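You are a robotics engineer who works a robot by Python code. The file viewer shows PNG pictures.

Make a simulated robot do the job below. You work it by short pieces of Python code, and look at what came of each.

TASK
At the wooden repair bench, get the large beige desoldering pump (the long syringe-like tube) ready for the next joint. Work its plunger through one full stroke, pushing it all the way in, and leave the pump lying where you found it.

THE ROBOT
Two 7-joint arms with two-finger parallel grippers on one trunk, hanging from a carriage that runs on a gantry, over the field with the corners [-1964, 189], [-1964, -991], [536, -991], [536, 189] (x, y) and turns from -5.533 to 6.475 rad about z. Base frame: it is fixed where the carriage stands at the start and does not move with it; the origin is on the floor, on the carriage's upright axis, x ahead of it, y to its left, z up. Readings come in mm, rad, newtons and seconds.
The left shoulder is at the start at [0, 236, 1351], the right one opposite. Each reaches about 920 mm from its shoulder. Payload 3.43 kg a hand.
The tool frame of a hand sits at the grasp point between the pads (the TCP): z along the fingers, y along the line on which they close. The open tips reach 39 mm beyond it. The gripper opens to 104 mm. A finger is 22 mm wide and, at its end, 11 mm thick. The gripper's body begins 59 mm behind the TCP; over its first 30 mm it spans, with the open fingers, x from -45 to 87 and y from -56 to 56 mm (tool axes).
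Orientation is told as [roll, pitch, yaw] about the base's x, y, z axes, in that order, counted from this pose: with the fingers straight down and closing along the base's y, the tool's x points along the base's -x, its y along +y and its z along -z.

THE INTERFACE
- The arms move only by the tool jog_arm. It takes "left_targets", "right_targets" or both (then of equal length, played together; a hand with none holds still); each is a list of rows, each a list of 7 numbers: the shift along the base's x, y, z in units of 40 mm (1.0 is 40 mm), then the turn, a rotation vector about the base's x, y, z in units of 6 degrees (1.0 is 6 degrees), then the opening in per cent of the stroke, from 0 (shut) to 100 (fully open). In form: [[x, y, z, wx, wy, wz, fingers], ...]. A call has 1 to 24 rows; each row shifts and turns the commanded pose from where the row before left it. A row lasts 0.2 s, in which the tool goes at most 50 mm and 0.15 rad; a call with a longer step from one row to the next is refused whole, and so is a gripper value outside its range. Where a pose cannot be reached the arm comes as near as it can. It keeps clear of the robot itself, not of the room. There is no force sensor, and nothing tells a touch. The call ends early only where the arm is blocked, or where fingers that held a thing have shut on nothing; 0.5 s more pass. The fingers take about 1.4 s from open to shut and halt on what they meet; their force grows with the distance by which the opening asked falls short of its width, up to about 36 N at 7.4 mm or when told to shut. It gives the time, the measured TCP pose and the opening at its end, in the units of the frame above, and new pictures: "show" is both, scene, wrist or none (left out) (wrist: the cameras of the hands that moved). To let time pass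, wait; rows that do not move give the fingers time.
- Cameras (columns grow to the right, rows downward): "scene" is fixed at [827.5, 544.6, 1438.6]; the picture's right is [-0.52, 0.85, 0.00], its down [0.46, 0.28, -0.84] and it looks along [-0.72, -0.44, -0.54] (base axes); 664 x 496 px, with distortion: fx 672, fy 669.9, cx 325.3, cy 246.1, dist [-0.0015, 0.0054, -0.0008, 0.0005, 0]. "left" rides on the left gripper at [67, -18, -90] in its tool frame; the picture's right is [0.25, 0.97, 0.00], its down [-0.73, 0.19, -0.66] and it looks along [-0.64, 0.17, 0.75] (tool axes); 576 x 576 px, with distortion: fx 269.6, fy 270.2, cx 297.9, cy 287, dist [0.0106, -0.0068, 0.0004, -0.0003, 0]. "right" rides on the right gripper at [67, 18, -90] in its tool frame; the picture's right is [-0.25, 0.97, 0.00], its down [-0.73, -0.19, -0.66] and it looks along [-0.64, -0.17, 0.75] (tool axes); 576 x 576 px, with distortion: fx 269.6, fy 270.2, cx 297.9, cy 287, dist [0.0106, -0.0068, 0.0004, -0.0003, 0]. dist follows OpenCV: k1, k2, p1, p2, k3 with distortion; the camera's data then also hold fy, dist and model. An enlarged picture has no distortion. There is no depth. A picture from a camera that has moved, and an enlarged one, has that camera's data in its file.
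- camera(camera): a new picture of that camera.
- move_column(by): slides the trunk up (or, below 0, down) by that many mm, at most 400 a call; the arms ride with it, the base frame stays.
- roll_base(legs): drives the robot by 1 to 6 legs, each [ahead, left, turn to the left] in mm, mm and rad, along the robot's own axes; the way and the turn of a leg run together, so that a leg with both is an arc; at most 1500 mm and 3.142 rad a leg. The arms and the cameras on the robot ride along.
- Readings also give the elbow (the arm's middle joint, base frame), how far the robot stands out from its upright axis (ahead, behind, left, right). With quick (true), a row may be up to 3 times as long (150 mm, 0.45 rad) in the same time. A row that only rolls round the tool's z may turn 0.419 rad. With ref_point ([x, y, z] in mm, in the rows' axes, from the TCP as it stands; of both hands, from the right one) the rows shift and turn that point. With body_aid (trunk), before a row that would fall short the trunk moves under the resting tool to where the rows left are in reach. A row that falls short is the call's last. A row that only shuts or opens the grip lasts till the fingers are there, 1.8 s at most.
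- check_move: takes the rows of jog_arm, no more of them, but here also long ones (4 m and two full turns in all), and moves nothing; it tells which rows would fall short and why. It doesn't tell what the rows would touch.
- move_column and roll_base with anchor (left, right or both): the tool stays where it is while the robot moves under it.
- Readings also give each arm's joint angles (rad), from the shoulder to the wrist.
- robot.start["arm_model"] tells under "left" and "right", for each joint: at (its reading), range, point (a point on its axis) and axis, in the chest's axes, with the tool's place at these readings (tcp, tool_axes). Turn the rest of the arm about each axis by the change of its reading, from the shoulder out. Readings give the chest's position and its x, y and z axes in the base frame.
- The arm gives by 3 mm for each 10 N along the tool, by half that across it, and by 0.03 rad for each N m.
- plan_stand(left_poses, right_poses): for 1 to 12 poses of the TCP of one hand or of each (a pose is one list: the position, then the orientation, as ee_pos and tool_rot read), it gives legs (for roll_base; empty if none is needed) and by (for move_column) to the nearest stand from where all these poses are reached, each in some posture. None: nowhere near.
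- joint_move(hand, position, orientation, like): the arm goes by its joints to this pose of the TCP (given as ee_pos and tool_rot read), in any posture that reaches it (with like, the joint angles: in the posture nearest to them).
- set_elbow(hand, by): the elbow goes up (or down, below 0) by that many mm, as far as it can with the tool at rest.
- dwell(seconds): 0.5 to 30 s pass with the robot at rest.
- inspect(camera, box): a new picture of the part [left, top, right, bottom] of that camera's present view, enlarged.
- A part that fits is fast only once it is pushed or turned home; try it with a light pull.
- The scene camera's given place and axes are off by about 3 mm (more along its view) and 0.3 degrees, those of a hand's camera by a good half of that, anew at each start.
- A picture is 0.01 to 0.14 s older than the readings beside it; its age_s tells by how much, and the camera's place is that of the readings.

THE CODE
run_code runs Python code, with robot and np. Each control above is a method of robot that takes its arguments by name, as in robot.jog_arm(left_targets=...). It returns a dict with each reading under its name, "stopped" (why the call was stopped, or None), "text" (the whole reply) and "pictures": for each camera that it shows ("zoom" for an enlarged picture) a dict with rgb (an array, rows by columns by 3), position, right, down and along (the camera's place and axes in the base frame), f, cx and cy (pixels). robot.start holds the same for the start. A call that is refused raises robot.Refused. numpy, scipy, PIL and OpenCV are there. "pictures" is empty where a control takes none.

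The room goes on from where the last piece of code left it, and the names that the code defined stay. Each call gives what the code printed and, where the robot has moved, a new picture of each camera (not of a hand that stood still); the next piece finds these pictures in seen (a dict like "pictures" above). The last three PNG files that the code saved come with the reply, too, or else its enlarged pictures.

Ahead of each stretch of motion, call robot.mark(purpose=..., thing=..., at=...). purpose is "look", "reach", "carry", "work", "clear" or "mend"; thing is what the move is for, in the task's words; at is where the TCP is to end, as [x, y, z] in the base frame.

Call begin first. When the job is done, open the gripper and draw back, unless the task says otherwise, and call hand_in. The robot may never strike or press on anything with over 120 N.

Request:
begin()

```text
The code runs in /workdir/runs/start0.
t: 0.0
left_ee_pos: [411.9, 470.3, 1095.9]
left_tool_rot: [0.0, 0.001, 0.001]
left_finger_gap: 104.1
left_joint angles: [0.518, -0.248, 1.421, 0.887, 1.848, 2.861, 1.33]
left_elbow: [107.3, 298.9, 1167.6]
right_ee_pos: [401.9, 31.1, 1099.8]
right_tool_rot: [-0.001, 0.0, 0.0]
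right_finger_gap: 104.0
right_joint angles: [-0.585, -0.223, 1.47, 0.796, 1.223, -2.784, 1.808]
right_elbow: [107.4, -164.1, 1177.5]
trunk travel left (down, up): [-364.0, 276.0]
robot x, y, heading: [2.6, 1.9, -0.002]
stands out: [468.0, 120.0, 536.0, 336.0]
chest position: [-0.8, 0.2, 1351.1]
chest axes: [[1.0, 0.0, 0.0], [0.0, 1.0, 0.0], [0.0, 0.0, 1.0]]
at 0 s; pictures: scene, right, left
```

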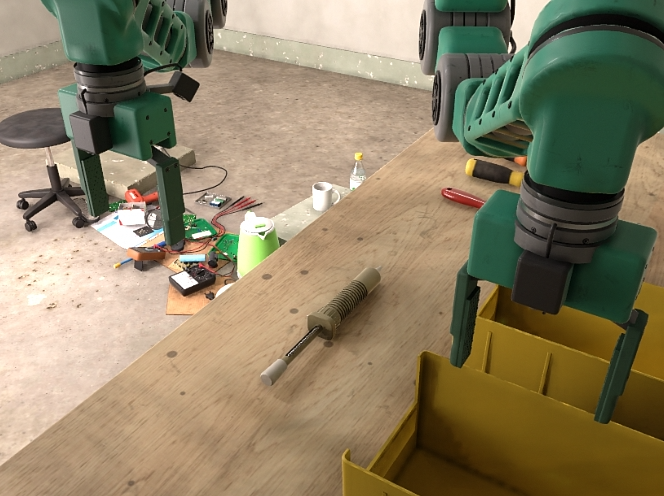

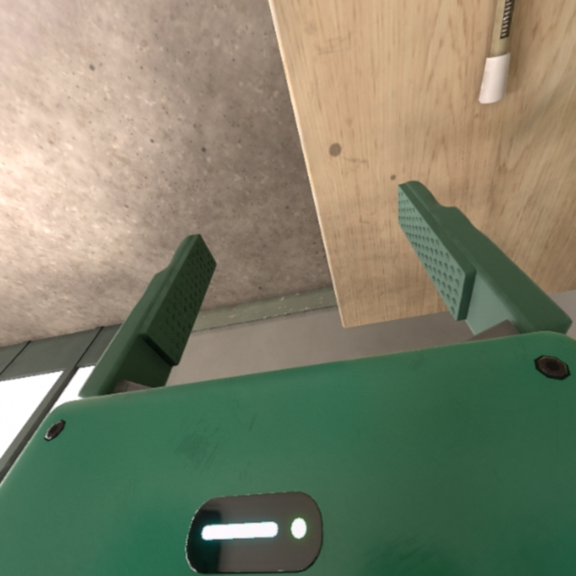

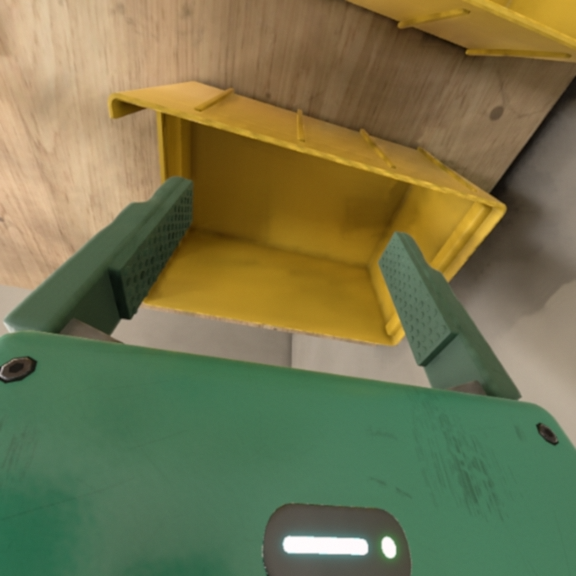

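```python
print(robot.start.keys())
print(robot.start['text'])
print(robot.start['arm_model'])
for k,p in robot.start['pictures'].items():
    print(k,{a:b for a,b in p.items() if a!='rgb'})
z1=robot.inspect(camera='scene',box=[240,250,400,400])
print({a:b for a,b in z1['pictures']['zoom'].items() if a!='rgb'})
z2=robot.inspect(camera='right',box=[430,0,570,140])
```

```text
dict_keys(['stopped', 'text', 't', 'left_ee_pos', 'left_tool_rot', 'left_finger_gap', 'left_joint angles', 'left_elbow', 'right_ee_pos', 'right_tool_rot', 'right_finger_gap', 'right_joint angles', 'right_elbow', 'trunk travel left (down, up)', 'robot x, y, heading', 'stands out', 'chest position', 'chest axes', 'pictures', 'arm_model'])
t: 0.0
left_ee_pos: [411.9, 470.3, 1095.9]
left_tool_rot: [0.0, 0.001, 0.001]
left_finger_gap: 104.1
left_joint angles: [0.518, -0.248, 1.421, 0.887, 1.848, 2.861, 1.33]
left_elbow: [107.3, 298.9, 1167.6]
right_ee_pos: [401.9, 31.1, 1099.8]
right_tool_rot: [-0.001, 0.0, 0.0]
right_finger_gap: 104.0
right_joint angles: [-0.585, -0.223, 1.47, 0.796, 1.223, -2.784, 1.808]
right_elbow: [107.4, -164.1, 1177.5]
trunk travel left (down, up): [-364.0, 276.0]
robot x, y, heading: [2.6, 1.9, -0.002]
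stands out: [468.0, 120.0, 536.0, 336.0]
chest position: [-0.8, 0.2, 1351.1]
chest axes: [[1.0, 0.0, 0.0], [0.0, 1.0, 0.0], [0.0, 0.0, 1.0]]
{'left': {'at': [0.51766, -0.24819, 1.42087, 0.88715, 1.84743, 2.8599, 1.32942], 'range': [[-1.8675, 1.8675], [-1.15192, 2.16421], [-0.45379, 1.65806], [0.03491, 2.56563], [-2.86234, 2.86234], [-2.86234, 2.86234], [-3.00197, 3.00197]], 'point': [[0.0, 235.9, 102.8], [0.0, 235.9, 0.0], [-34.5, 216.2, -156.7], [107.6, 297.2, -184.8], [215.4, 358.6, -161.3], [411.9, 470.4, -41.0], [411.8, 470.4, -111.0]], 'axis': [[0.0, 0.0, 1.0], [0.4948, -0.869, 0.0], [0.4948, -0.869, 0.0], [0.4948, -0.869, 0.0], [-0.7671, -0.4368, -0.4698], [-0.8408, -0.2066, 0.5004], [0.0001, 0.0006, 1.0]], 'slides': [False, False, False, False, False, False, False], 'tcp': [411.8, 470.3, -255.5], 'tool_axes': [[-1.0, 0.0001, 0.0001], [0.0001, 1.0, -0.0006], [-0.0001, -0.0006, -1.0]]}, 'right': {'at': [-0.58538, -0.2241, 1.46922, 0.795, 1.22295, -2.78293, 1.80834], 'range': [[-1.8675, 1.8675], [-1.15192, 2.16421], [-0.45379, 1.65806], [0.03491, 2.56563], [-2.86234, 2.86234], [-2.86234, 2.86234], [-3.00197, 3.00197]], 'point': [[0.0, -235.9, 102.8], [0.0, -235.9, 0.0], [-29.9, -255.8, -157.6], [107.7, -164.5, -173.8], [211.5, -95.7, -152.8], [401.8, 30.5, -37.0], [401.9, 30.5, -107.0]], 'axis': [[0.0, 0.0, -1.0], [0.5526, -0.8335, 0.0], [0.5526, -0.8335, 0.0], [0.5526, -0.8335, 0.0], [0.7433, 0.4928, 0.4523], [0.8418, 0.204, -0.4998], [0.0004, 0.0001, -1.0]], 'slides': [False, False, False, False, False, False, False], 'tcp': [401.9, 30.5, -251.4], 'tool_axes': [[-1.0, -0.0001, -0.0004], [-0.0001, 1.0, 0.0001], [0.0004, 0.0001, -1.0]]}}
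scene {'position': array([ 827.5,  544.6, 1438.6]), 'right': array([-0.5244,  0.8515,  0.    ]), 'down': array([ 0.4564,  0.2811, -0.8442]), 'along': array([-0.7188, -0.4427, -0.536 ]), 'f': 672.0, 'cx': 325.3, 'cy': 246.1, 'fy': 669.9, 'dist': array([-0.0015,  0.0054, -0.0008,  0.0005,  0.    ]), 'model': 'radial', 'age_s': 0.084}
right {'position': array([ 334.2,   47.2, 1190.9]), 'right': array([ 2.518e-01,  9.678e-01, -7.000e-04]), 'down': array([ 0.7296, -0.1894,  0.6571]), 'along': array([ 0.6358, -0.166 , -0.7538]), 'f': 269.6, 'cx': 297.9, 'cy': 287.0, 'fy': 270.2, 'dist': array([ 0.0106, -0.0068,  0.0004, -0.0003,  0.    ]), 'model': 'radial', 'age_s': 0.034}
left {'position': array([ 345.2,  451.1, 1185.3]), 'right': array([-2.534e-01,  9.673e-01, -7.000e-04]), 'down': array([0.7292, 0.1916, 0.6568]), 'along': array([ 0.6356,  0.1659, -0.754 ]), 'f': 269.6, 'cx': 297.9, 'cy': 287.0, 'fy': 270.2, 'dist': array([ 0.0106, -0.0068,  0.0004, -0.0003,  0.    ]), 'model': 'radial', 'age_s': 0.035}
{'position': array([ 827.5,  544.6, 1438.6]), 'right': array([-0.5244,  0.8515,  0.    ]), 'down': array([ 0.4564,  0.2811, -0.8442]), 'along': array([-0.7188, -0.4427, -0.536 ]), 'f': 2222.4, 'cx': 349.5, 'cy': -13.0, 'age_s': 0.084}
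at 0 s; pictures: 002_zoom.png, 003_zoom.png
```

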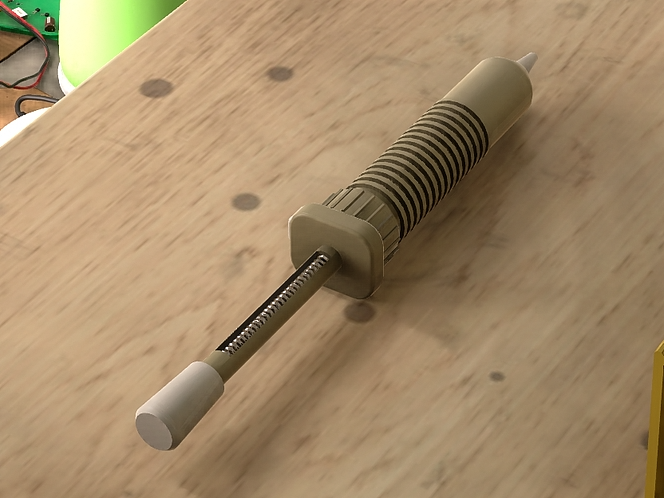

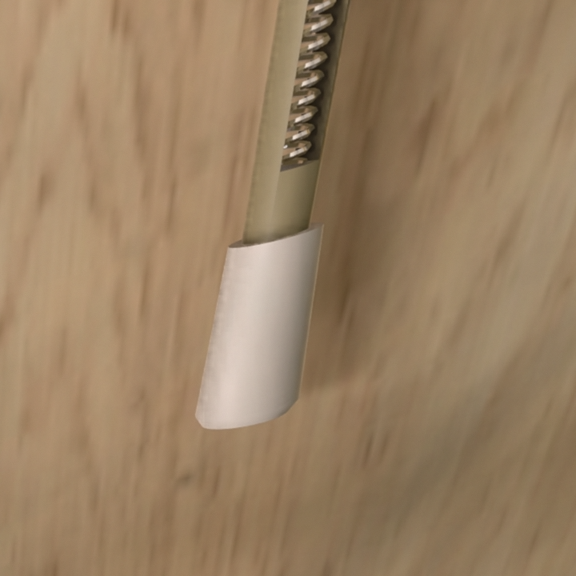

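```python
import cv2
from PIL import Image
def ray(p,u,v):
    if 'dist' in p and p.get('dist') is not None:
        K=np.array([[p['f'],0,p['cx']],[0,p.get('fy',p['f']),p['cy']],[0,0,1]])
        x,y=cv2.undistortPoints(np.array([[[u,v]]],float),K,np.array(p['dist'],float))[0,0]
    else:
        x=(u-p['cx'])/p['f'];y=(v-p['cy'])/p.get('fy',p['f'])
    d=np.array(p['along'])+x*np.array(p['right'])+y*np.array(p['down'])
    return np.array(p['position'],float),d/np.linalg.norm(d)
def tri(*rs):
    A=np.zeros((3,3));b=np.zeros(3)
    for o,d in rs:
        M=np.eye(3)-np.outer(d,d);A+=M;b+=M@o
    X=np.linalg.solve(A,b)
    return X,[float(np.linalg.norm(np.cross(X-o,d))) for o,d in rs]
def onz(p,u,v,z):
    o,d=ray(p,u,v);return o+d*(z-o[2])/d[2]
def proj(p,X):
    X=np.array(X,float)-p['position']
    x=X@p['right']/(X@p['along']);y=X@p['down']/(X@p['along'])
    if p.get('dist') is not None:
        k1,k2,p1,p2,k3=p['dist'];r=x*x+y*y;s=1+k1*r+k2*r*r+k3*r**3
        x,y=x*s+2*p1*x*y+p2*(r+2*x*x),y*s+p1*(r+2*y*y)+2*p2*x*y
    return np.array([p['cx']+p['f']*x,p['cy']+p.get('fy',p['f'])*y])
np.set_printoptions(precision=3,suppress=True)
S0=robot.start['pictures']['scene'];R0=robot.start['pictures']['right'];L0=robot.start['pictures']['left']
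Z1=z1['pictures']['zoom'];Z2=z2['pictures']['zoom']
print(Z1['rgb'].shape,Z2['rgb'].shape)
print('knob mid',tri(ray(Z1,180,405),ray(Z2,262,328)))
# knot
for uv in [(171,353),(131,483)]:
  for uv2 in [(335,149),(393,177)]:
    print(uv,uv2,tri(ray(S0,*uv),ray(R0,*uv2)))
z3=robot.inspect(camera='scene',box=[0,300,260,496])
z4=robot.inspect(camera='right',box=[260,0,576,330])
z5=robot.inspect(camera='scene',box=[300,100,600,330])
```

```text
(498, 664, 3) (576, 576, 3)
knob mid (array([386.571, 200.445, 916.697]), [4.943613988577031, 4.94361398857704])
(171, 353) (335, 149) (array([410.222,  67.069, 902.868]), [4.177519768758957, 4.1775197687589625])
(171, 353) (393, 177) (array([438.851, 107.412, 943.287]), [1.2086031506729762, 1.2086031506729973])
(131, 483) (335, 149) (array([473.39 ,  61.211, 733.099]), [18.487521002107222, 18.48752100210733])
(131, 483) (393, 177) (array([509.742, 123.904, 816.476]), [24.044587885189543, 24.04458788518953])
at 0 s; pictures: 004_zoom.png, 005_zoom.png, 006_zoom.png
```

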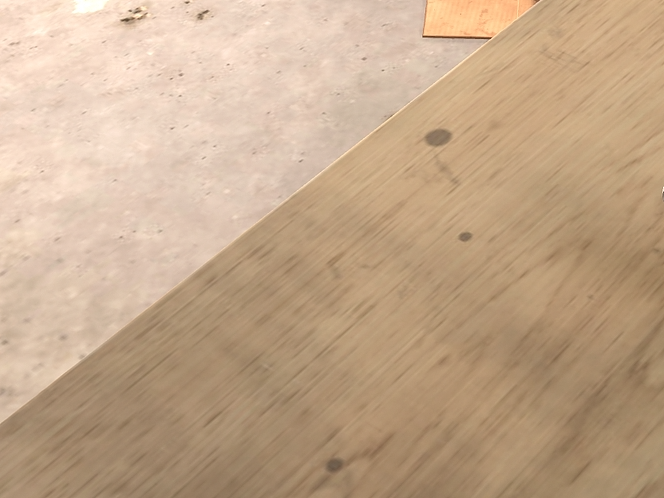

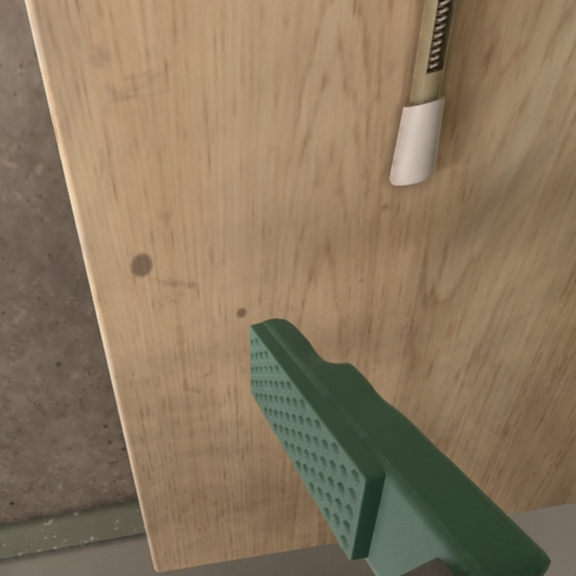

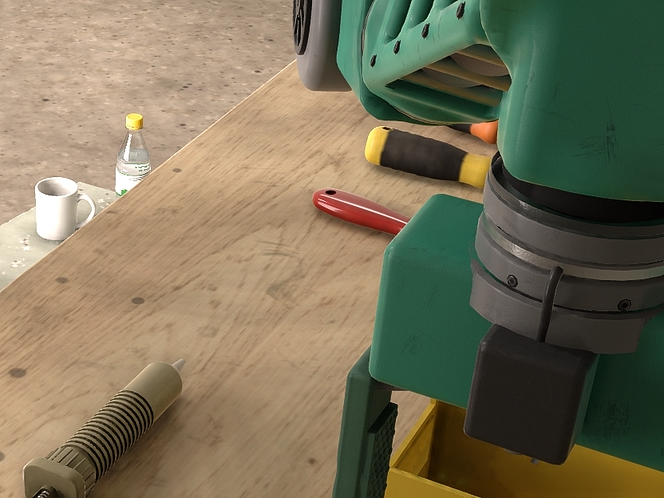

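```python
Z3=z3['pictures']['zoom'];Z4=z4['pictures']['zoom'];Z5=z5['pictures']['zoom']
print(Z4['position'],Z2['position'],R0['position'])
print(tri(ray(Z3,438,137.5),ray(Z4,141.5,265)))
print(tri(ray(Z3,465,237),ray(Z4,241,313)))
print('knob front', tri(ray(Z1,203,380),ray(Z2,277,236)))
print('slot end', tri(ray(Z1,224,351),ray(Z2,300,166)))
for z in (895,905,915,925):
    print(z,'knob end',onz(Z1,154,431,z),'flange',onz(Z1,330,256,z),'body end',onz(Z1,503,85,z),'tip',onz(Z1,533,57,z), 'R knob',onz(Z2,262,328,z))
z6=robot.inspect(camera='scene',box=[290,290,360,350])
z7=robot.inspect(camera='scene',box=[330,255,400,315])
z8=robot.inspect(camera='scene',box=[250,330,320,395])
```

```text
[ 334.2   47.2 1190.9] [ 334.2   47.2 1190.9] [ 334.2   47.2 1190.9]
(array([410.687,  67.774, 901.727]), [4.866762030781852, 4.866762030781954])
(array([452.762, 122.029, 900.858]), [4.882086038945729, 4.882086038945784])
knob front (array([372.159, 200.18 , 916.525]), [4.71142524955656, 4.7114252495564815])
slot end (array([361.219, 200.52 , 920.846]), [5.678366348330773, 5.678366348330847])
895 knob end [378.918 188.623 895.   ] flange [266.205 190.128 895.   ] body end [130.587 192.308 895.   ] tip [105.016 193.332 895.   ] R knob [394.414 208.526 895.   ]
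905 knob end [387.17  195.172 905.   ] flange [276.531 196.649 905.   ] body end [143.408 198.789 905.   ] tip [118.307 199.794 905.   ] R knob [392.379 203.074 905.   ]
915 knob end [395.422 201.72  915.   ] flange [286.856 203.17  915.   ] body end [156.228 205.27  915.   ] tip [131.597 206.256 915.   ] R knob [390.344 197.622 915.   ]
925 knob end [403.674 208.269 925.   ] flange [297.182 209.691 925.   ] body end [169.048 211.75  925.   ] tip [144.888 212.718 925.   ] R knob [388.309 192.17  925.   ]
at 0 s; pictures: 007_zoom.png, 008_zoom.png, 009_zoom.png
```

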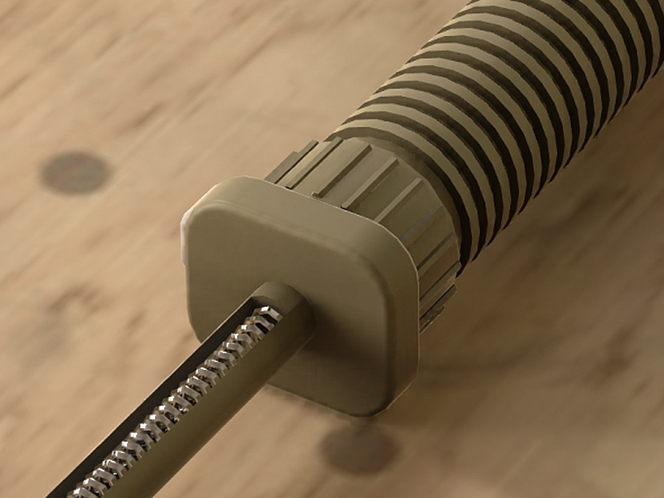

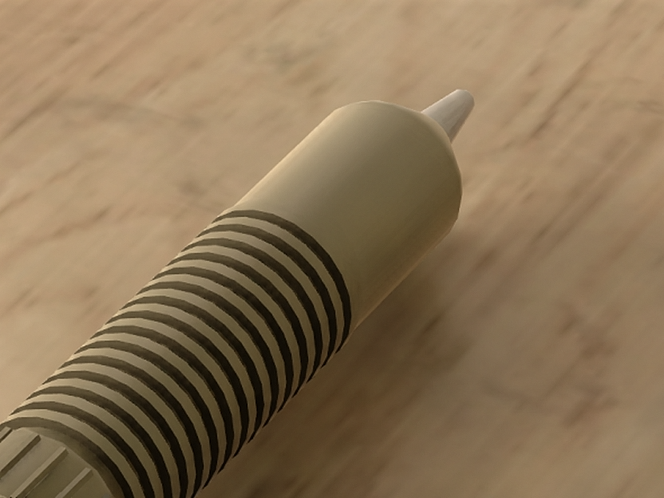

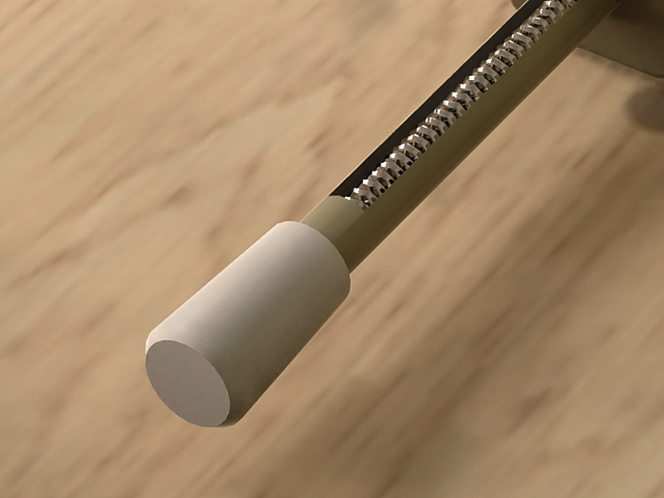

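```python
print('bin corner',tri(ray(S0,423,352),ray(L0,192,82)))
print('bin front',tri(ray(S0,346,452),ray(L0,113,95)))
za=robot.inspect(camera='scene',box=[50,130,210,260])
zb=robot.inspect(camera='scene',box=[420,260,664,440])
zc=robot.inspect(camera='right',box=[60,150,576,420])
```

```text
bin corner (array([ 372.376,  386.653, 1014.112]), [15.00101783185462, 15.001017831854584])
bin front (array([415.431, 308.764, 891.883]), [8.433066825254928, 8.433066825254985])
at 0 s; pictures: 010_zoom.png, 011_zoom.png, 012_zoom.png
```

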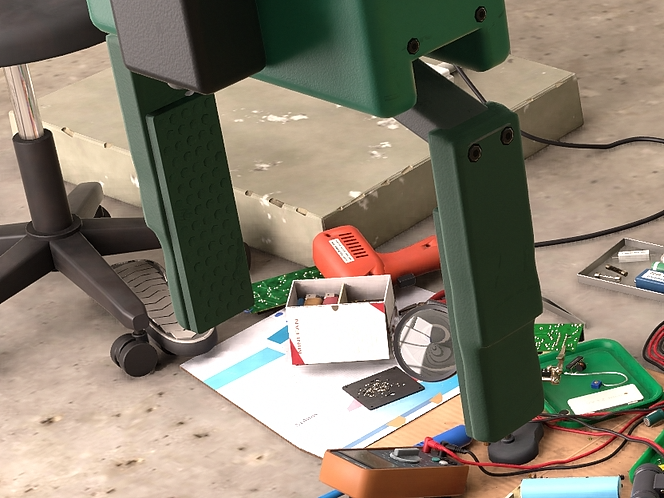

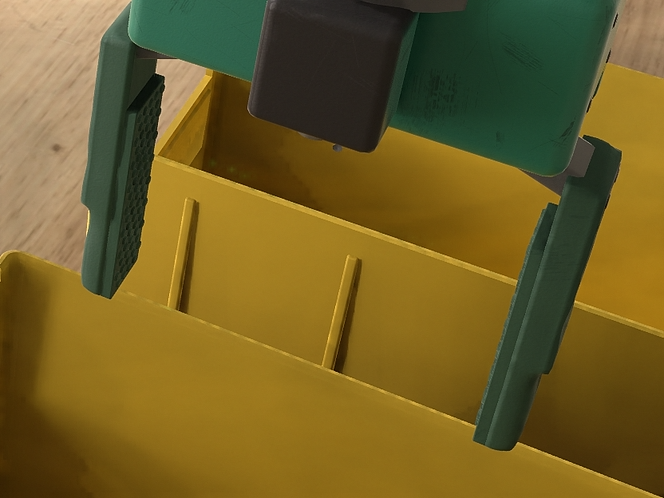

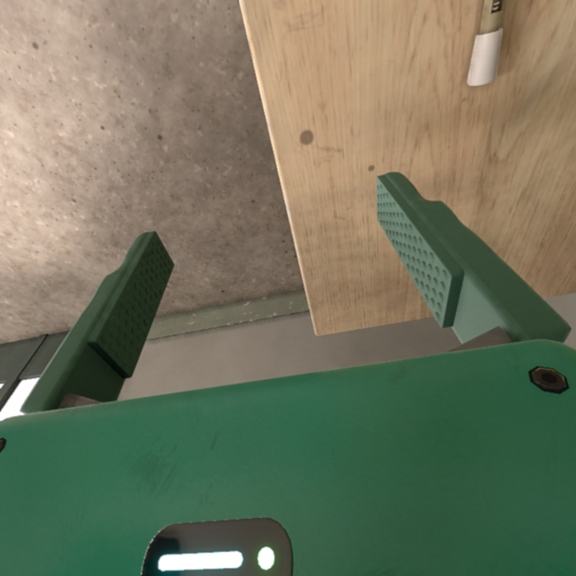

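```python
from scipy.spatial.transform import Rotation as Rot
RB=np.diag([-1.,1,-1])
def Rtool(rpy): return Rot.from_euler('xyz',rpy).as_matrix()@RB
ZA=za['pictures']['zoom'];ZB=zb['pictures']['zoom']
st=robot.start
for h,Z,C in (('right',ZA,R0),('left',ZB,L0)):
    P=np.array(st[h+'_ee_pos']);R=Rtool(st[h+'_tool_rot'])
    for sy in (-1,1):
        for sx in (-1,1):
            X=P+R@np.array([11*sx,52*sy,39])
            print(h,sy,sx,X,proj(Z,X),proj(C,X))
print('bin',onz(S0,423,352,1000),onz(L0,192,82,1000),onz(S0,346,452,960),onz(L0,113,95,960))
def fk(h,q,chest):
    m=st['arm_model'][h];T=np.eye(4);pts=[]
    for i in range(7):
        p=np.array(m['point'][i]);a=np.array(m['axis'][i]);a=a/np.linalg.norm(a)
        pts.append(T[:3,:3]@p+T[:3,3]+chest)
        Ri=Rot.from_rotvec(a*(q[i]-m['at'][i])).as_matrix()
        Ti=np.eye(4);Ti[:3,:3]=Ri;Ti[:3,3]=p-Ri@p;T=T@Ti
    return T[:3,:3]@np.array(m['tcp'])+T[:3,3]+chest,T[:3,:3]@np.array(m['tool_axes']).T,np.array(pts)
def ik(h,q,P,R,chest):
    q=np.array(q,float)
    for it in range(200):
        p,r,_=fk(h,q,chest)
        e=np.r_[(P-p)/300,Rot.from_matrix(R@r.T).as_rotvec()]
        if np.linalg.norm(e)<1e-4:break
        J=np.zeros((6,7))
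        for i in range(7):
            d=q.copy();d[i]+=1e-5;p2,r2,_=fk(h,d,chest)
            J[:,i]=np.r_[(p2-p)/300,Rot.from_matrix(r2@r.T).as_rotvec()]/1e-5
        dq=np.linalg.pinv(J)@e;q+=dq*min(1,.05/np.abs(dq).max())
    return q
for dz in (0,100):
  ch=np.array([0,0,1351.+dz])
  for h,P,rpy in (('left',[230,202,945],[0,0,0]),('left',[230,202,1040],[0,0,0]),('right',[440,200,950],[0,.5,0]),('right',[340,200,950],[0,.5,0])):
    q=ik(h,st[h+'_joint angles'],np.array(P),Rtool(rpy),ch);print(dz,h,P,q);print(fk(h,q,ch)[2][2:].round())
print(Rtool([0,.5,0]))
```

```text
right -1 -1 [ 412.9    -20.939 1060.852] [175.324 344.187] [219.938 261.334]
right -1 1 [ 390.9    -20.939 1060.852] [232.543 312.653] [202.088 228.975]
right 1 -1 [ 412.9     83.061 1060.748] [438.752 444.375] [401.586 220.615]
right 1 1 [ 390.9     83.061 1060.748] [493.841 408.631] [401.284 179.44 ]
left -1 -1 [ 422.913  418.311 1056.889] [ 89.361 303.72 ] [199.426 221.733]
left -1 1 [ 400.913  418.289 1056.911] [116.841 261.798] [200.318 180.238]
left 1 -1 [ 422.809  522.311 1056.889] [441.789 440.218] [382.109 262.868]
left 1 1 [ 400.809  522.289 1056.911] [461.    390.458] [400.762 230.381]
bin [ 353.946  364.807 1000.   ] [ 372.367  398.147 1000.   ] [469.883 346.089 960.   ] [399.208 334.55  960.   ]
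0 left [230, 202, 945] [-0.147 -0.873  0.56   2.19   2.234  2.397  2.38 ]
[[-123.  254. 1247.]
 [-136.  256. 1082.]
 [ -12.  238. 1082.]
 [ 230.  202. 1160.]
 [ 230.  202. 1090.]]
0 left [230, 202, 1040] [-0.146 -1.029  0.946  2.164  1.745  2.966  1.891]
[[-137.  256. 1268.]
 [-113.  253. 1103.]
 [   9.  235. 1129.]
 [ 230.  202. 1255.]
 [ 230.  202. 1185.]]
0 right [440, 200, 950] [-0.676  1.313 -0.251  0.289  1.017 -2.139  1.382]
[[ 122. -138. 1310.]
 [ 246.  -38. 1264.]
 [ 332.   30. 1201.]
 [ 526.  187. 1145.]
 [ 495.  186. 1083.]]
0 right [340, 200, 950] [-0.778  0.532  0.686  0.313  1.276 -2.406  1.742]
[[  58. -178. 1212.]
 [ 176.  -63. 1191.]
 [ 260.   21. 1149.]
 [ 443.  200. 1138.]
 [ 409.  200. 1077.]]
100 left [230, 202, 945] [-0.147 -0.841  0.462  1.997  2.491  1.978  2.638]
[[-119.  253. 1343.]
 [-144.  257. 1179.]
 [ -23.  239. 1147.]
 [ 230.  202. 1160.]
 [ 230.  202. 1090.]]
100 left [230, 202, 1040] [-0.147 -0.873  0.553  2.183  2.251  2.372  2.398]
[[-123.  254. 1347.]
 [-137.  256. 1182.]
 [ -13.  238. 1181.]
 [ 230.  202. 1255.]
 [ 230.  202. 1185.]]
100 right [440, 200, 950] [-0.672  1.176 -0.234  0.315  0.886 -1.964  1.246]
[[ 117. -143. 1389.]
 [ 236.  -48. 1324.]
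 [ 317.   16. 1251.]
 [ 507.  168. 1172.]
 [ 479.  167. 1108.]]
100 right [340, 200, 950] [-0.778  0.789  0.205  0.292  1.021 -2.028  1.418]
[[  82. -155. 1337.]
 [ 193.  -46. 1280.]
 [ 268.   28. 1210.]
 [ 443.  200. 1138.]
 [ 409.  200. 1077.]]
[[-0.878  0.    -0.479]
 [ 0.     1.     0.   ]
 [ 0.479  0.    -0.878]]
at 0 s; pictures: none, as the robot has not moved
```

```python
from scipy.optimize import least_squares
def adj(p,x):
    R=Rot.from_rotvec(x[:3]).as_matrix();q=dict(p)
    for k in ('right','down','along'):q[k]=R@p[k]
    q['position']=p['position']+x[3:6];return q
obs=[(ZA,[412.9,-20.9,1060.85],(195,334)),(ZA,[390.9,-20.9,1060.85],(255,301)),(ZB,[422.9,418.3,1056.9],(110,299)),(ZB,[422.8,522.3,1056.9],(473,443))]
def res(x):
    r=list(x[:3]/0.005)+list(x[3:]/3)
    for Z,X,uv in obs:
        o,d=ray(adj(Z,x),*uv);r+=list(np.cross(np.array(X)-o,d)/1.0)
    for a,b in (((438,137.5),(141.5,265)),((465,237),(241,313))):
        o,d=ray(adj(Z3,x),*a);o2,d2=ray(Z4,*b);n=np.cross(d,d2);r.append((o-o2)@n/np.linalg.norm(n)/3)
    return r
sol=least_squares(res,np.zeros(6));xs=sol.x;print(xs*[1000,1000,1000,1,1,1],np.array(sol.fun))
A=lambda p:adj(p,xs)
print(tri(ray(A(Z3),438,137.5),ray(Z4,141.5,265)))
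print(tri(ray(A(Z3),465,237),ray(Z4,241,313)))
print('knob mid',tri(ray(A(Z1),180,405),ray(Z2,262,328)))
for z in (915,920):
    print(z,'knob end',onz(A(Z1),154,431,z),'flange',onz(A(Z1),330,256,z),'ribs',onz(A(Z1),380,205,z),onz(A(Z1),458,132,z),'body end',onz(A(Z1),503,85,z),'tip',onz(A(Z1),533,57,z))
print('tools',onz(A(S0),445,192,910),onz(A(S0),470,167,915),onz(A(S0),520,160,912))
im=S0['rgb'].copy()
for x in (-250,-150,-50):
    for y in (200,320):
        a=proj(A(S0),[x,y,901]);b=proj(A(S0),[x,y,1020]);cv2.line(im,tuple(a.astype(int)),tuple(b.astype(int)),(255,0,255),1)
Image.fromarray(im).resize((1328,992)).save('ov.png')
def rows(P0,R0_,P1,R1,g0,g1,n,via=None):
    P0=np.array(P0,float);P1=np.array(P1,float)
    s=np.linspace(0,1,n+1);s=0.5*s+0.5*(3*s*s-2*s**3)
    if via is None:P=P0+np.outer(s,P1-P0)
    else:P=np.outer((1-s)**2,P0)+np.outer(2*s*(1-s),via)+np.outer(s*s,P1)
    w=Rot.from_matrix(R1@R0_.T).as_rotvec()
    return [[*map(float,(P[i+1]-P[i])/40),*map(float,np.degrees(w)*(s[i+1]-s[i])/6),float(g0+(g1-g0)*(i+1)/n)] for i in range(n)]
RL=Rtool([0,np.radians(-8),0]);RR=Rtool([0,np.radians(28),0])
lr=rows(st['left_ee_pos'],Rtool(st['left_tool_rot']),[212,198,1010],RL,100,60,12,via=[240,220,1110])
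rr=rows(st['right_ee_pos'],Rtool(st['right_tool_rot']),[445,196,990],RR,100,0,12,via=[440,170,1080])
print(robot.check_move(left_targets=lr,right_targets=rr)['text'])
l2=lr+[[9/40,0,-62/40,0,0,0,60],[0,0,0,0,0,0,0]]
r2=rr+[[-5/40,0,-40/40,0,0,0,0],[-105/40,0,0,0,0,0,0]]
print(robot.check_move(left_targets=l2,right_targets=r2)['text'])
```

```text
[ 0.066 -3.599  5.641 -1.203 -4.272 -2.292] [ 0.013 -0.72   1.128 -0.401 -1.424 -0.764 -0.317 -0.181  0.62  -0.298
  0.312 -0.121 -0.537  0.198  0.507  0.84  -0.545 -0.868 -1.052 -1.134]
(array([413.567,  65.486, 899.559]), [1.577294327777687, 1.577294327777592])
(array([455.583, 120.09 , 899.527]), [1.7013508952990912, 1.7013508952991194])
knob mid (array([389.059, 197.913, 916.431]), [1.4233323498543455, 1.423332349854453])
915 knob end [401.196 197.595 915.   ] flange [293.819 198.681 915.   ] ribs [258.478 198.626 915.   ] [202.554 200.701 915.   ] body end [164.831 200.336 915.   ] tip [140.532 201.233 915.   ]
920 knob end [405.273 200.883 920.   ] flange [298.926 201.958 920.   ] ribs [263.924 201.904 920.   ] [208.537 203.959 920.   ] body end [171.175 203.597 920.   ] tip [147.109 204.486 920.   ]
tools [-118.655  184.36   910.   ] [-219.981  187.456  915.   ] [-300.733  251.469  912.   ]
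right hand would fall short: row 12 (row 12: the arm is stretched; short by 10.0 mm and 0.035 rad; the last pose is in reach with the trunk moved by -50.0 mm; with body_aid the robot looks for a place from which the rows are in reach)
right hand would fall short: row 12, 13 (row 12: the arm is stretched; short by 10.0 mm and 0.035 rad; another posture of the arm reaches the last pose; with body_aid the robot looks for a place from which the rows are in reach)
at 0 s; pictures: scene, ov.png
```

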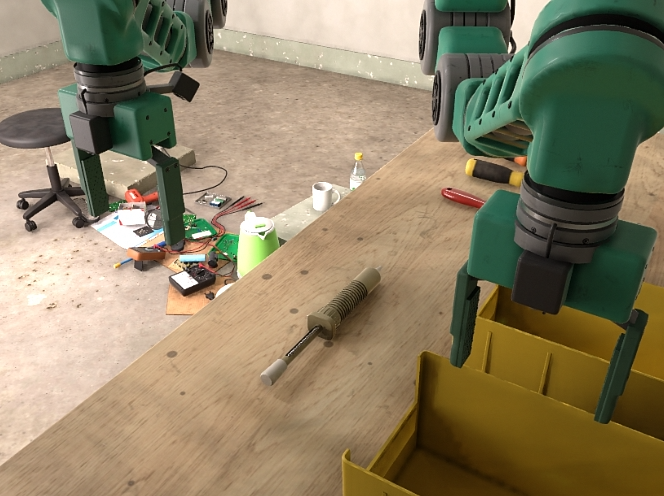

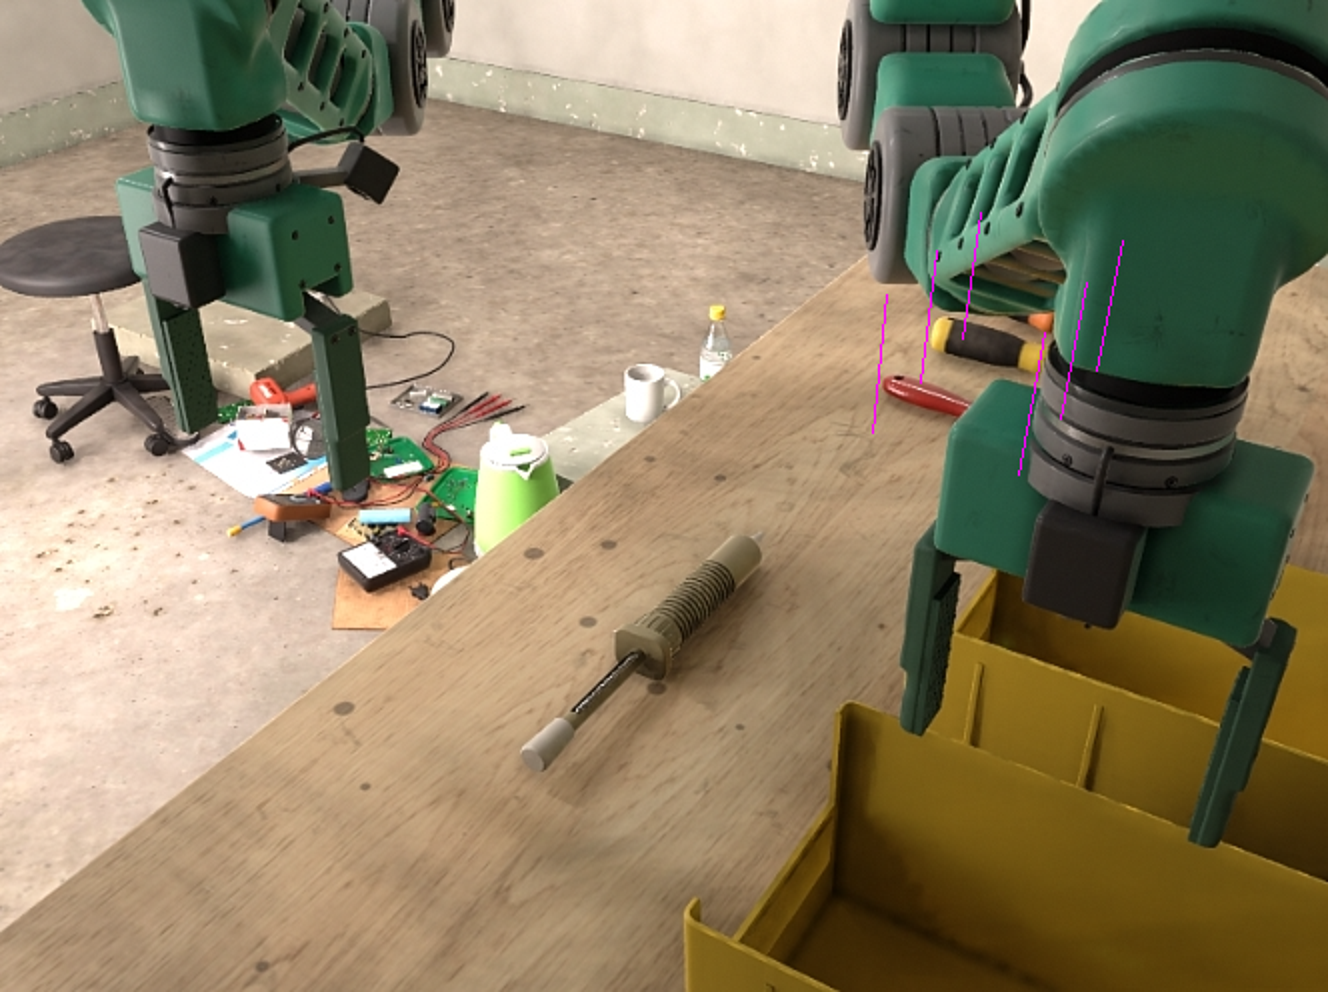

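```python
print('bin top corner',tri(ray(A(S0),423,352),ray(L0,113,95)))
print('back edge',onz(L0,495,188,900),onz(L0,574,76,900))
print('back edge scene',onz(A(S0),655,135,900))
print(robot.plan_stand(left_poses=[[212,198,1010,0,-.14,0],[221,200,945,0,-.14,0]],right_poses=[[455,196,1000,0,.49,0],[445,198,950,0,.49,0],[335,198,950,0,.49,0]])['text'])
for b,th in (([20,0],.22),([30,-20],.25),([50,0],0)):
  Rb=Rot.from_euler('z',th).as_matrix();ch=np.array([0,0,1351.]);b=np.r_[b,0]
  print(b,th,b+Rb@st['left_ee_pos'],b+Rb@st['right_ee_pos'])
  for h,P,R in (('left',[221,200,945],RL),('left',[212,200,1010],RL),('right',[450,198,990],RR),('right',[442,198,950],RR),('right',[335,200,950],RR)):
    q=ik(h,st[h+'_joint angles'],Rb.T@(np.array(P)-b),Rb.T@R,ch);print(h,P,q,(fk(h,q,ch)[2][3:6]@Rb.T+b).round().tolist())
```

```text
bin top corner (array([ 384.015,  368.249, 1023.247]), [0.8735273796128119, 0.8735273796128774])
back edge [398.103 680.856 900.   ] [301.139 677.967 900.   ]
back edge scene [-580.632  436.06   900.   ]
legs: [[150.0, 150.0, 0.0]]
by: 0.0
[20  0  0] 0.22 [ 319.339  548.853 1095.9  ] [ 405.426  118.057 1099.8  ]
left [221, 200, 945] [-0.355 -0.868  0.501  2.237  2.376  2.15   2.526] [[-176.0, 250.0, 1082.0], [-51.0, 233.0, 1082.0], [191.0, 200.0, 1157.0]]
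left [212, 200, 1010] [-0.361 -0.865  0.563  2.356  2.157  2.473  2.31 ] [[-165.0, 249.0, 1081.0], [-42.0, 232.0, 1103.0], [182.0, 200.0, 1222.0]]
right [450, 198, 990] [-0.509  0.671  0.644  0.249  1.312 -2.485  1.762] [[270.0, -53.0, 1220.0], [360.0, 27.0, 1181.0], [551.0, 198.0, 1179.0]]
right [442, 198, 950] [-0.518  0.658  0.553  0.295  1.228 -2.374  1.668] [[266.0, -53.0, 1201.0], [354.0, 26.0, 1156.0], [543.0, 198.0, 1139.0]]
right [335, 200, 950] [-0.648  0.138  1.042  0.425  1.346 -2.462  1.898] [[192.0, -88.0, 1164.0], [270.0, 5.0, 1131.0], [436.0, 200.0, 1139.0]]
[ 30 -20   0] 0.25 [ 312.741  537.585 1095.9  ] [ 411.712  109.565 1099.8  ]
left [221, 200, 945] [-0.289 -0.897  0.514  2.243  2.401  2.131  2.445] [[-180.0, 215.0, 1086.0], [-54.0, 210.0, 1085.0], [191.0, 200.0, 1157.0]]
left [212, 200, 1010] [-0.291 -0.899  0.577  2.363  2.193  2.445  2.237] [[-170.0, 214.0, 1085.0], [-46.0, 209.0, 1106.0], [182.0, 200.0, 1222.0]]
right [450, 198, 990] [-0.518  0.672  0.642  0.25   1.306 -2.458  1.781] [[280.0, -63.0, 1220.0], [367.0, 20.0, 1181.0], [551.0, 198.0, 1179.0]]
right [442, 198, 950] [-0.527  0.661  0.551  0.293  1.223 -2.348  1.688] [[276.0, -64.0, 1202.0], [360.0, 19.0, 1156.0], [543.0, 198.0, 1139.0]]
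right [335, 200, 950] [-0.662  0.161  1.019  0.423  1.331 -2.427  1.914] [[204.0, -99.0, 1165.0], [279.0, -2.0, 1131.0], [436.0, 200.0, 1139.0]]
[50  0  0] 0 [ 461.9  470.3 1095.9] [ 451.9   31.1 1099.8]
left [221, 200, 945] [-0.249 -1.093  0.301  2.518  2.478  1.938  2.758] [[-175.0, 293.0, 1136.0], [-54.0, 262.0, 1118.0], [191.0, 200.0, 1157.0]]
left [212, 200, 1010] [-0.266 -1.055  0.254  2.712  2.314  2.222  2.607] [[-172.0, 296.0, 1132.0], [-51.0, 263.0, 1137.0], [182.0, 200.0, 1222.0]]
right [450, 198, 990] [-0.714  0.861  0.418  0.243  1.252 -2.418  1.682] [[268.0, -47.0, 1235.0], [357.0, 31.0, 1192.0], [551.0, 198.0, 1179.0]]
right [442, 198, 950] [-0.722  0.864  0.324  0.268  1.165 -2.297  1.583] [[265.0, -46.0, 1220.0], [352.0, 30.0, 1169.0], [543.0, 198.0, 1139.0]]
right [335, 200, 950] [-0.846  0.254  0.945  0.387  1.324 -2.446  1.857] [[186.0, -82.0, 1171.0], [266.0, 8.0, 1135.0], [436.0, 200.0, 1139.0]]
at 0 s; pictures: scene
```

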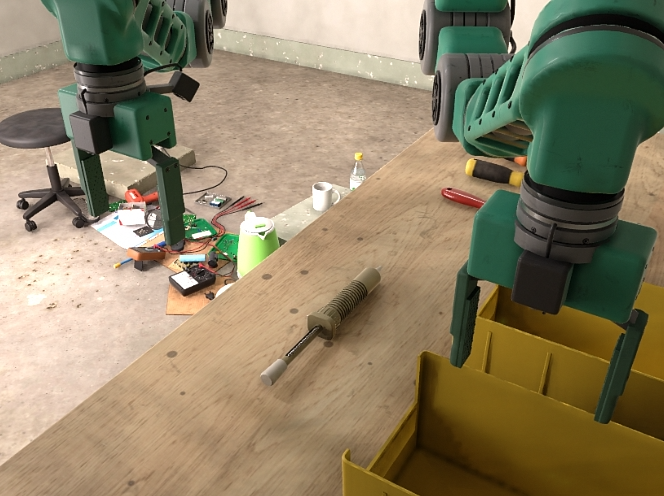

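```python
robot.mark(purpose='reach',thing='desoldering pump',at=[412,112,1100])
s1=robot.roll_base(legs=[[28,-22,0.25]])
print(s1['text'])
```

```text
t: 1.4
left_ee_pos: [314.2, 537.5, 1094.3]
left_tool_rot: [-0.002, 0.0, 0.249]
left_finger_gap: 104.1
left_joint angles: [0.518, -0.248, 1.421, 0.888, 1.848, 2.861, 1.33]
left_elbow: [62.4, 297.3, 1166.1]
right_ee_pos: [411.0, 109.2, 1100.0]
right_tool_rot: [-0.002, 0.0, 0.249]
right_finger_gap: 104.0
right_joint angles: [-0.586, -0.223, 1.47, 0.794, 1.223, -2.784, 1.808]
right_elbow: [173.5, -152.5, 1177.1]
trunk travel left (down, up): [-364.0, 276.0]
robot x, y, heading: [31.6, -20.1, 0.247]
stands out: [468.0, 120.0, 536.0, 336.0]
chest position: [29.0, -19.9, 1350.2]
chest axes: [[0.9692, 0.2462, -0.0001], [-0.2462, 0.9692, -0.0002], [0.0001, 0.0002, 1.0]]
at 1 s; pictures: scene, right, left
```

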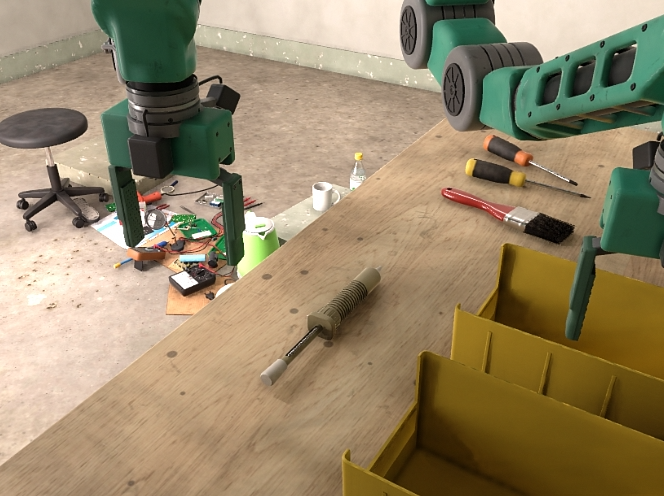

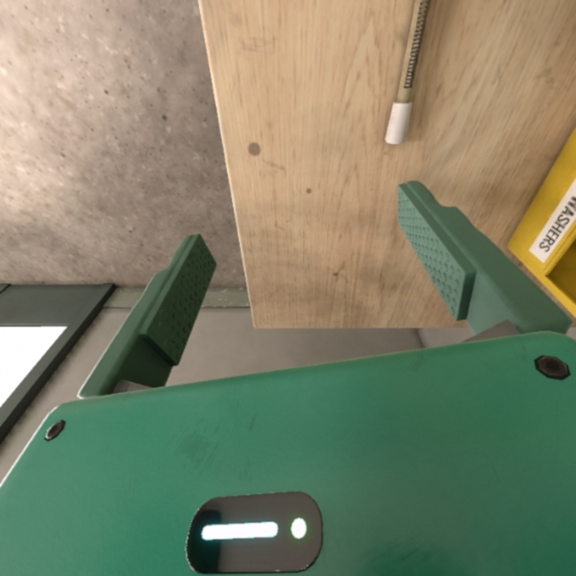

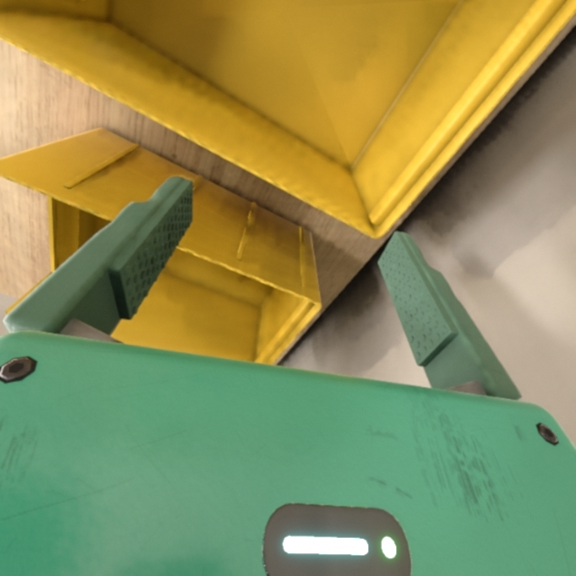

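```python
R1=seen['right'];S1=seen['scene']
Z9=robot.inspect(camera='right',box=[330,20,470,160])['pictures']['zoom']
Z10=robot.inspect(camera='right',box=[200,100,420,320])['pictures']['zoom']
def path(ctrl,R0_,R1,g,n):
    from math import comb
    ctrl=np.array(ctrl,float);k=len(ctrl)-1
    t=np.linspace(0,1,400)
    B=sum(np.outer(comb(k,i)*t**i*(1-t)**(k-i),ctrl[i]) for i in range(k+1))
    L=np.r_[0,np.cumsum(np.linalg.norm(np.diff(B,axis=0),axis=1))]
    s=np.linspace(0,1,n+1);s=0.3*s+0.7*(3*s*s-2*s**3)
    P=np.stack([np.interp(s*L[-1],L,B[:,j]) for j in range(3)],1)
    w=Rot.from_matrix(R1@R0_.T).as_rotvec()
    g=np.interp(np.linspace(0,1,n+1)[1:],np.linspace(0,1,len(g)),g)
    return [[*map(float,(P[i+1]-P[i])/40),*map(float,np.degrees(w)*(s[i+1]-s[i])/6),float(g[i])] for i in range(n)],P
lr,PL=path([s1['left_ee_pos'],[260,330,1108],[210,205,1130],[214,199,1010]],Rtool(s1['left_tool_rot']),RL,[100,100,90,56],14)
rr,PR=path([s1['right_ee_pos'],[460,190,1080],[460,196,995]],Rtool(s1['right_tool_rot']),RR,[100,50,0,0],14)
print(PL.round())
print(robot.check_move(left_targets=lr,right_targets=rr)['text'])
l2=lr+[[9/40,0,-62/40,0,0,0,56],[0,0,0,0,0,0,0]]
r2=rr+[[-15/40,0,-45/40,0,0,0,0],[-115/40,0,0,0,0,0,0]]
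print(robot.check_move(left_targets=l2,right_targets=r2)['text'])
```

```text
[[ 314.  538. 1094.]
 [ 311.  525. 1095.]
 [ 306.  506. 1097.]
 [ 299.  480. 1098.]
 [ 290.  450. 1101.]
 [ 281.  416. 1103.]
 [ 270.  380. 1105.]
 [ 258.  343. 1105.]
 [ 247.  306. 1104.]
 [ 235.  270. 1098.]
 [ 225.  239. 1086.]
 [ 218.  216. 1066.]
 [ 214.  205. 1043.]
 [ 214.  200. 1023.]
 [ 214.  199. 1010.]]
left hand would fall short: row 9 (row 9: joint 2, 6 at its end (1 is at the shoulder); short by 38.0 mm and 0.017 rad; another posture of the arm reaches the last pose; with body_aid the robot looks for a place from which the rows are in reach)
left hand would fall short: row 9 (row 9: joint 2, 6 at its end (1 is at the shoulder); short by 38.0 mm and 0.017 rad; another posture of the arm reaches the last pose; with body_aid the robot looks for a place from which the rows are in reach)
at 1 s; pictures: scene, 020_zoom.png, 021_zoom.png
```

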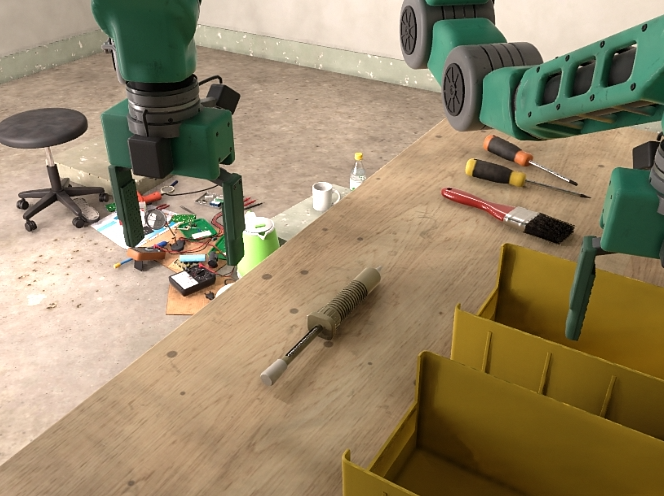

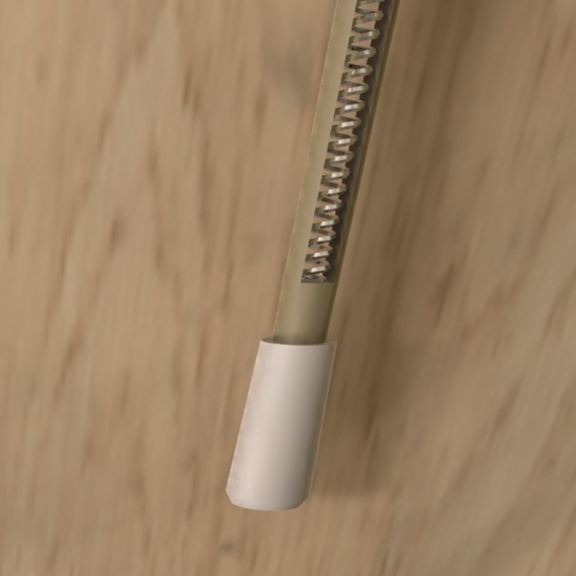

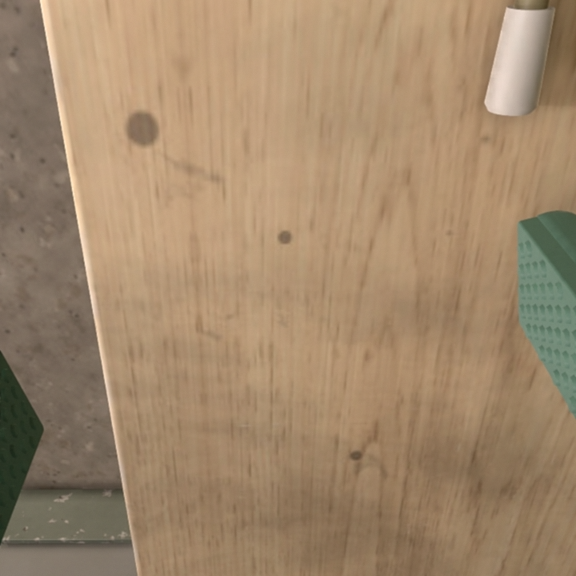

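```python
print(tri(ray(Z10,142,128),ray(Z4,141.5,265),ray(A(Z3),438,137.5)))
print(tri(ray(Z10,285,237),ray(Z4,241,313),ray(A(Z3),465,237)))
print(tri(ray(Z10,356,455),ray(A(Z3),334,465)))
print('knob mid',tri(ray(A(Z1),180,405),ray(Z2,262,328),ray(Z9,282,423)))
for pit,c1,c2 in ((-14,[280,330,1098],[245,205,1110]),(-14,[300,330,1098],[280,205,1105]),(-18,[280,330,1095],[245,205,1105])):
    RL=Rtool([0,np.radians(pit),0])
    lr,PL=path([s1['left_ee_pos'],c1,c2,[222,199,1005]],Rtool(s1['left_tool_rot']),RL,[100,100,90,56],14)
    l2=lr+[[0,0,-60/40,0,0,0,56],[0,0,0,0,0,0,0]]
    print(pit,c1,c2,PL[7:12].round().tolist(),robot.check_move(left_targets=l2,right_targets=r2)['text'])
```

```text
(array([413.706,  65.548, 899.678]), [0.21298144394383028, 1.5236823276706133, 1.6400952413781542])
(array([455.716, 120.195, 899.658]), [0.22427477025063208, 1.6872287187795774, 1.7285661551215439])
(array([570.94 , 160.22 , 900.113]), [0.6766959160635995, 0.6766959160634753])
knob mid (array([389.231, 197.724, 916.44 ]), [1.672068331875676, 1.17579737103701, 0.4990461021947414])
-14 [280, 330, 1098] [245, 205, 1110] [[277.0, 343.0, 1095.0], [268.0, 306.0, 1092.0], [258.0, 271.0, 1086.0], [248.0, 241.0, 1074.0], [238.0, 218.0, 1057.0]] every row is in reach
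-14 [300, 330, 1098] [280, 205, 1105] [[294.0, 339.0, 1094.0], [287.0, 302.0, 1090.0], [277.0, 267.0, 1082.0], [265.0, 237.0, 1070.0], [252.0, 216.0, 1052.0]] every row is in reach
-18 [280, 330, 1095] [245, 205, 1105] [[277.0, 344.0, 1093.0], [268.0, 308.0, 1090.0], [258.0, 273.0, 1083.0], [248.0, 242.0, 1072.0], [238.0, 219.0, 1055.0]] every row is in reach
at 1 s; pictures: scene
```

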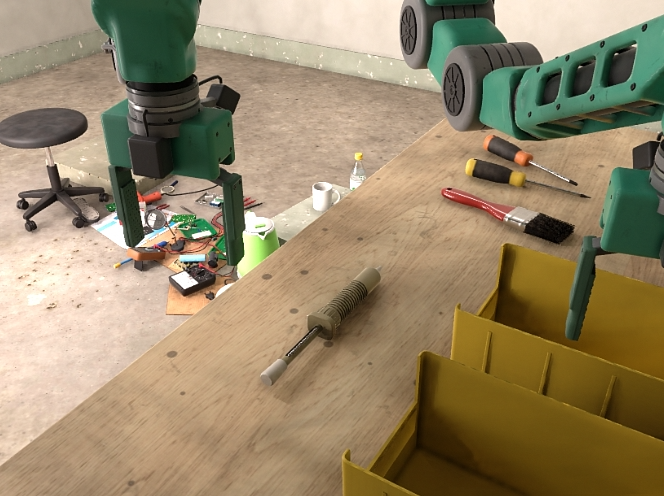

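```python
RL=Rtool([0,np.radians(-14),0])
lr,PL=path([s1['left_ee_pos'],[280,330,1098],[245,205,1110],[222,199,1005]],Rtool(s1['left_tool_rot']),RL,[100,100,90,56],14)
robot.mark(purpose='reach',thing='desoldering pump',at=[222,199,1005])
s2=robot.jog_arm(left_targets=lr,right_targets=rr)
print(s2['text'])
```

```text
t: 4.6
left_ee_pos: [222.0, 200.1, 1007.7]
left_tool_rot: [-0.002, -0.239, 0.003]
left_finger_gap: 57.9
left_joint angles: [-0.298, -0.911, 0.51, 2.423, 2.337, 2.224, 2.4]
left_elbow: [-182.3, 216.9, 1086.5]
right_ee_pos: [461.1, 196.7, 995.5]
right_tool_rot: [0.002, 0.485, 0.004]
right_finger_gap: 0.1
right_joint angles: [-0.504, 0.721, 0.62, 0.216, 1.295, -2.454, 1.756]
right_elbow: [286.1, -58.0, 1228.1]
left joints allow a turn about the tool's z of: [5.411, -0.524]
right joints allow a turn about the tool's z of: [1.222, -5.061]
trunk travel left (down, up): [-364.0, 276.0]
robot x, y, heading: [31.7, -20.1, 0.247]
stands out: [623.0, 227.0, 347.0, 332.0]
chest position: [30.1, -19.2, 1348.2]
chest axes: [[0.9692, 0.2464, -0.0001], [-0.2464, 0.9692, 0.0], [0.0001, 0.0, 1.0]]
at 5 s; pictures: scene, right, left
```

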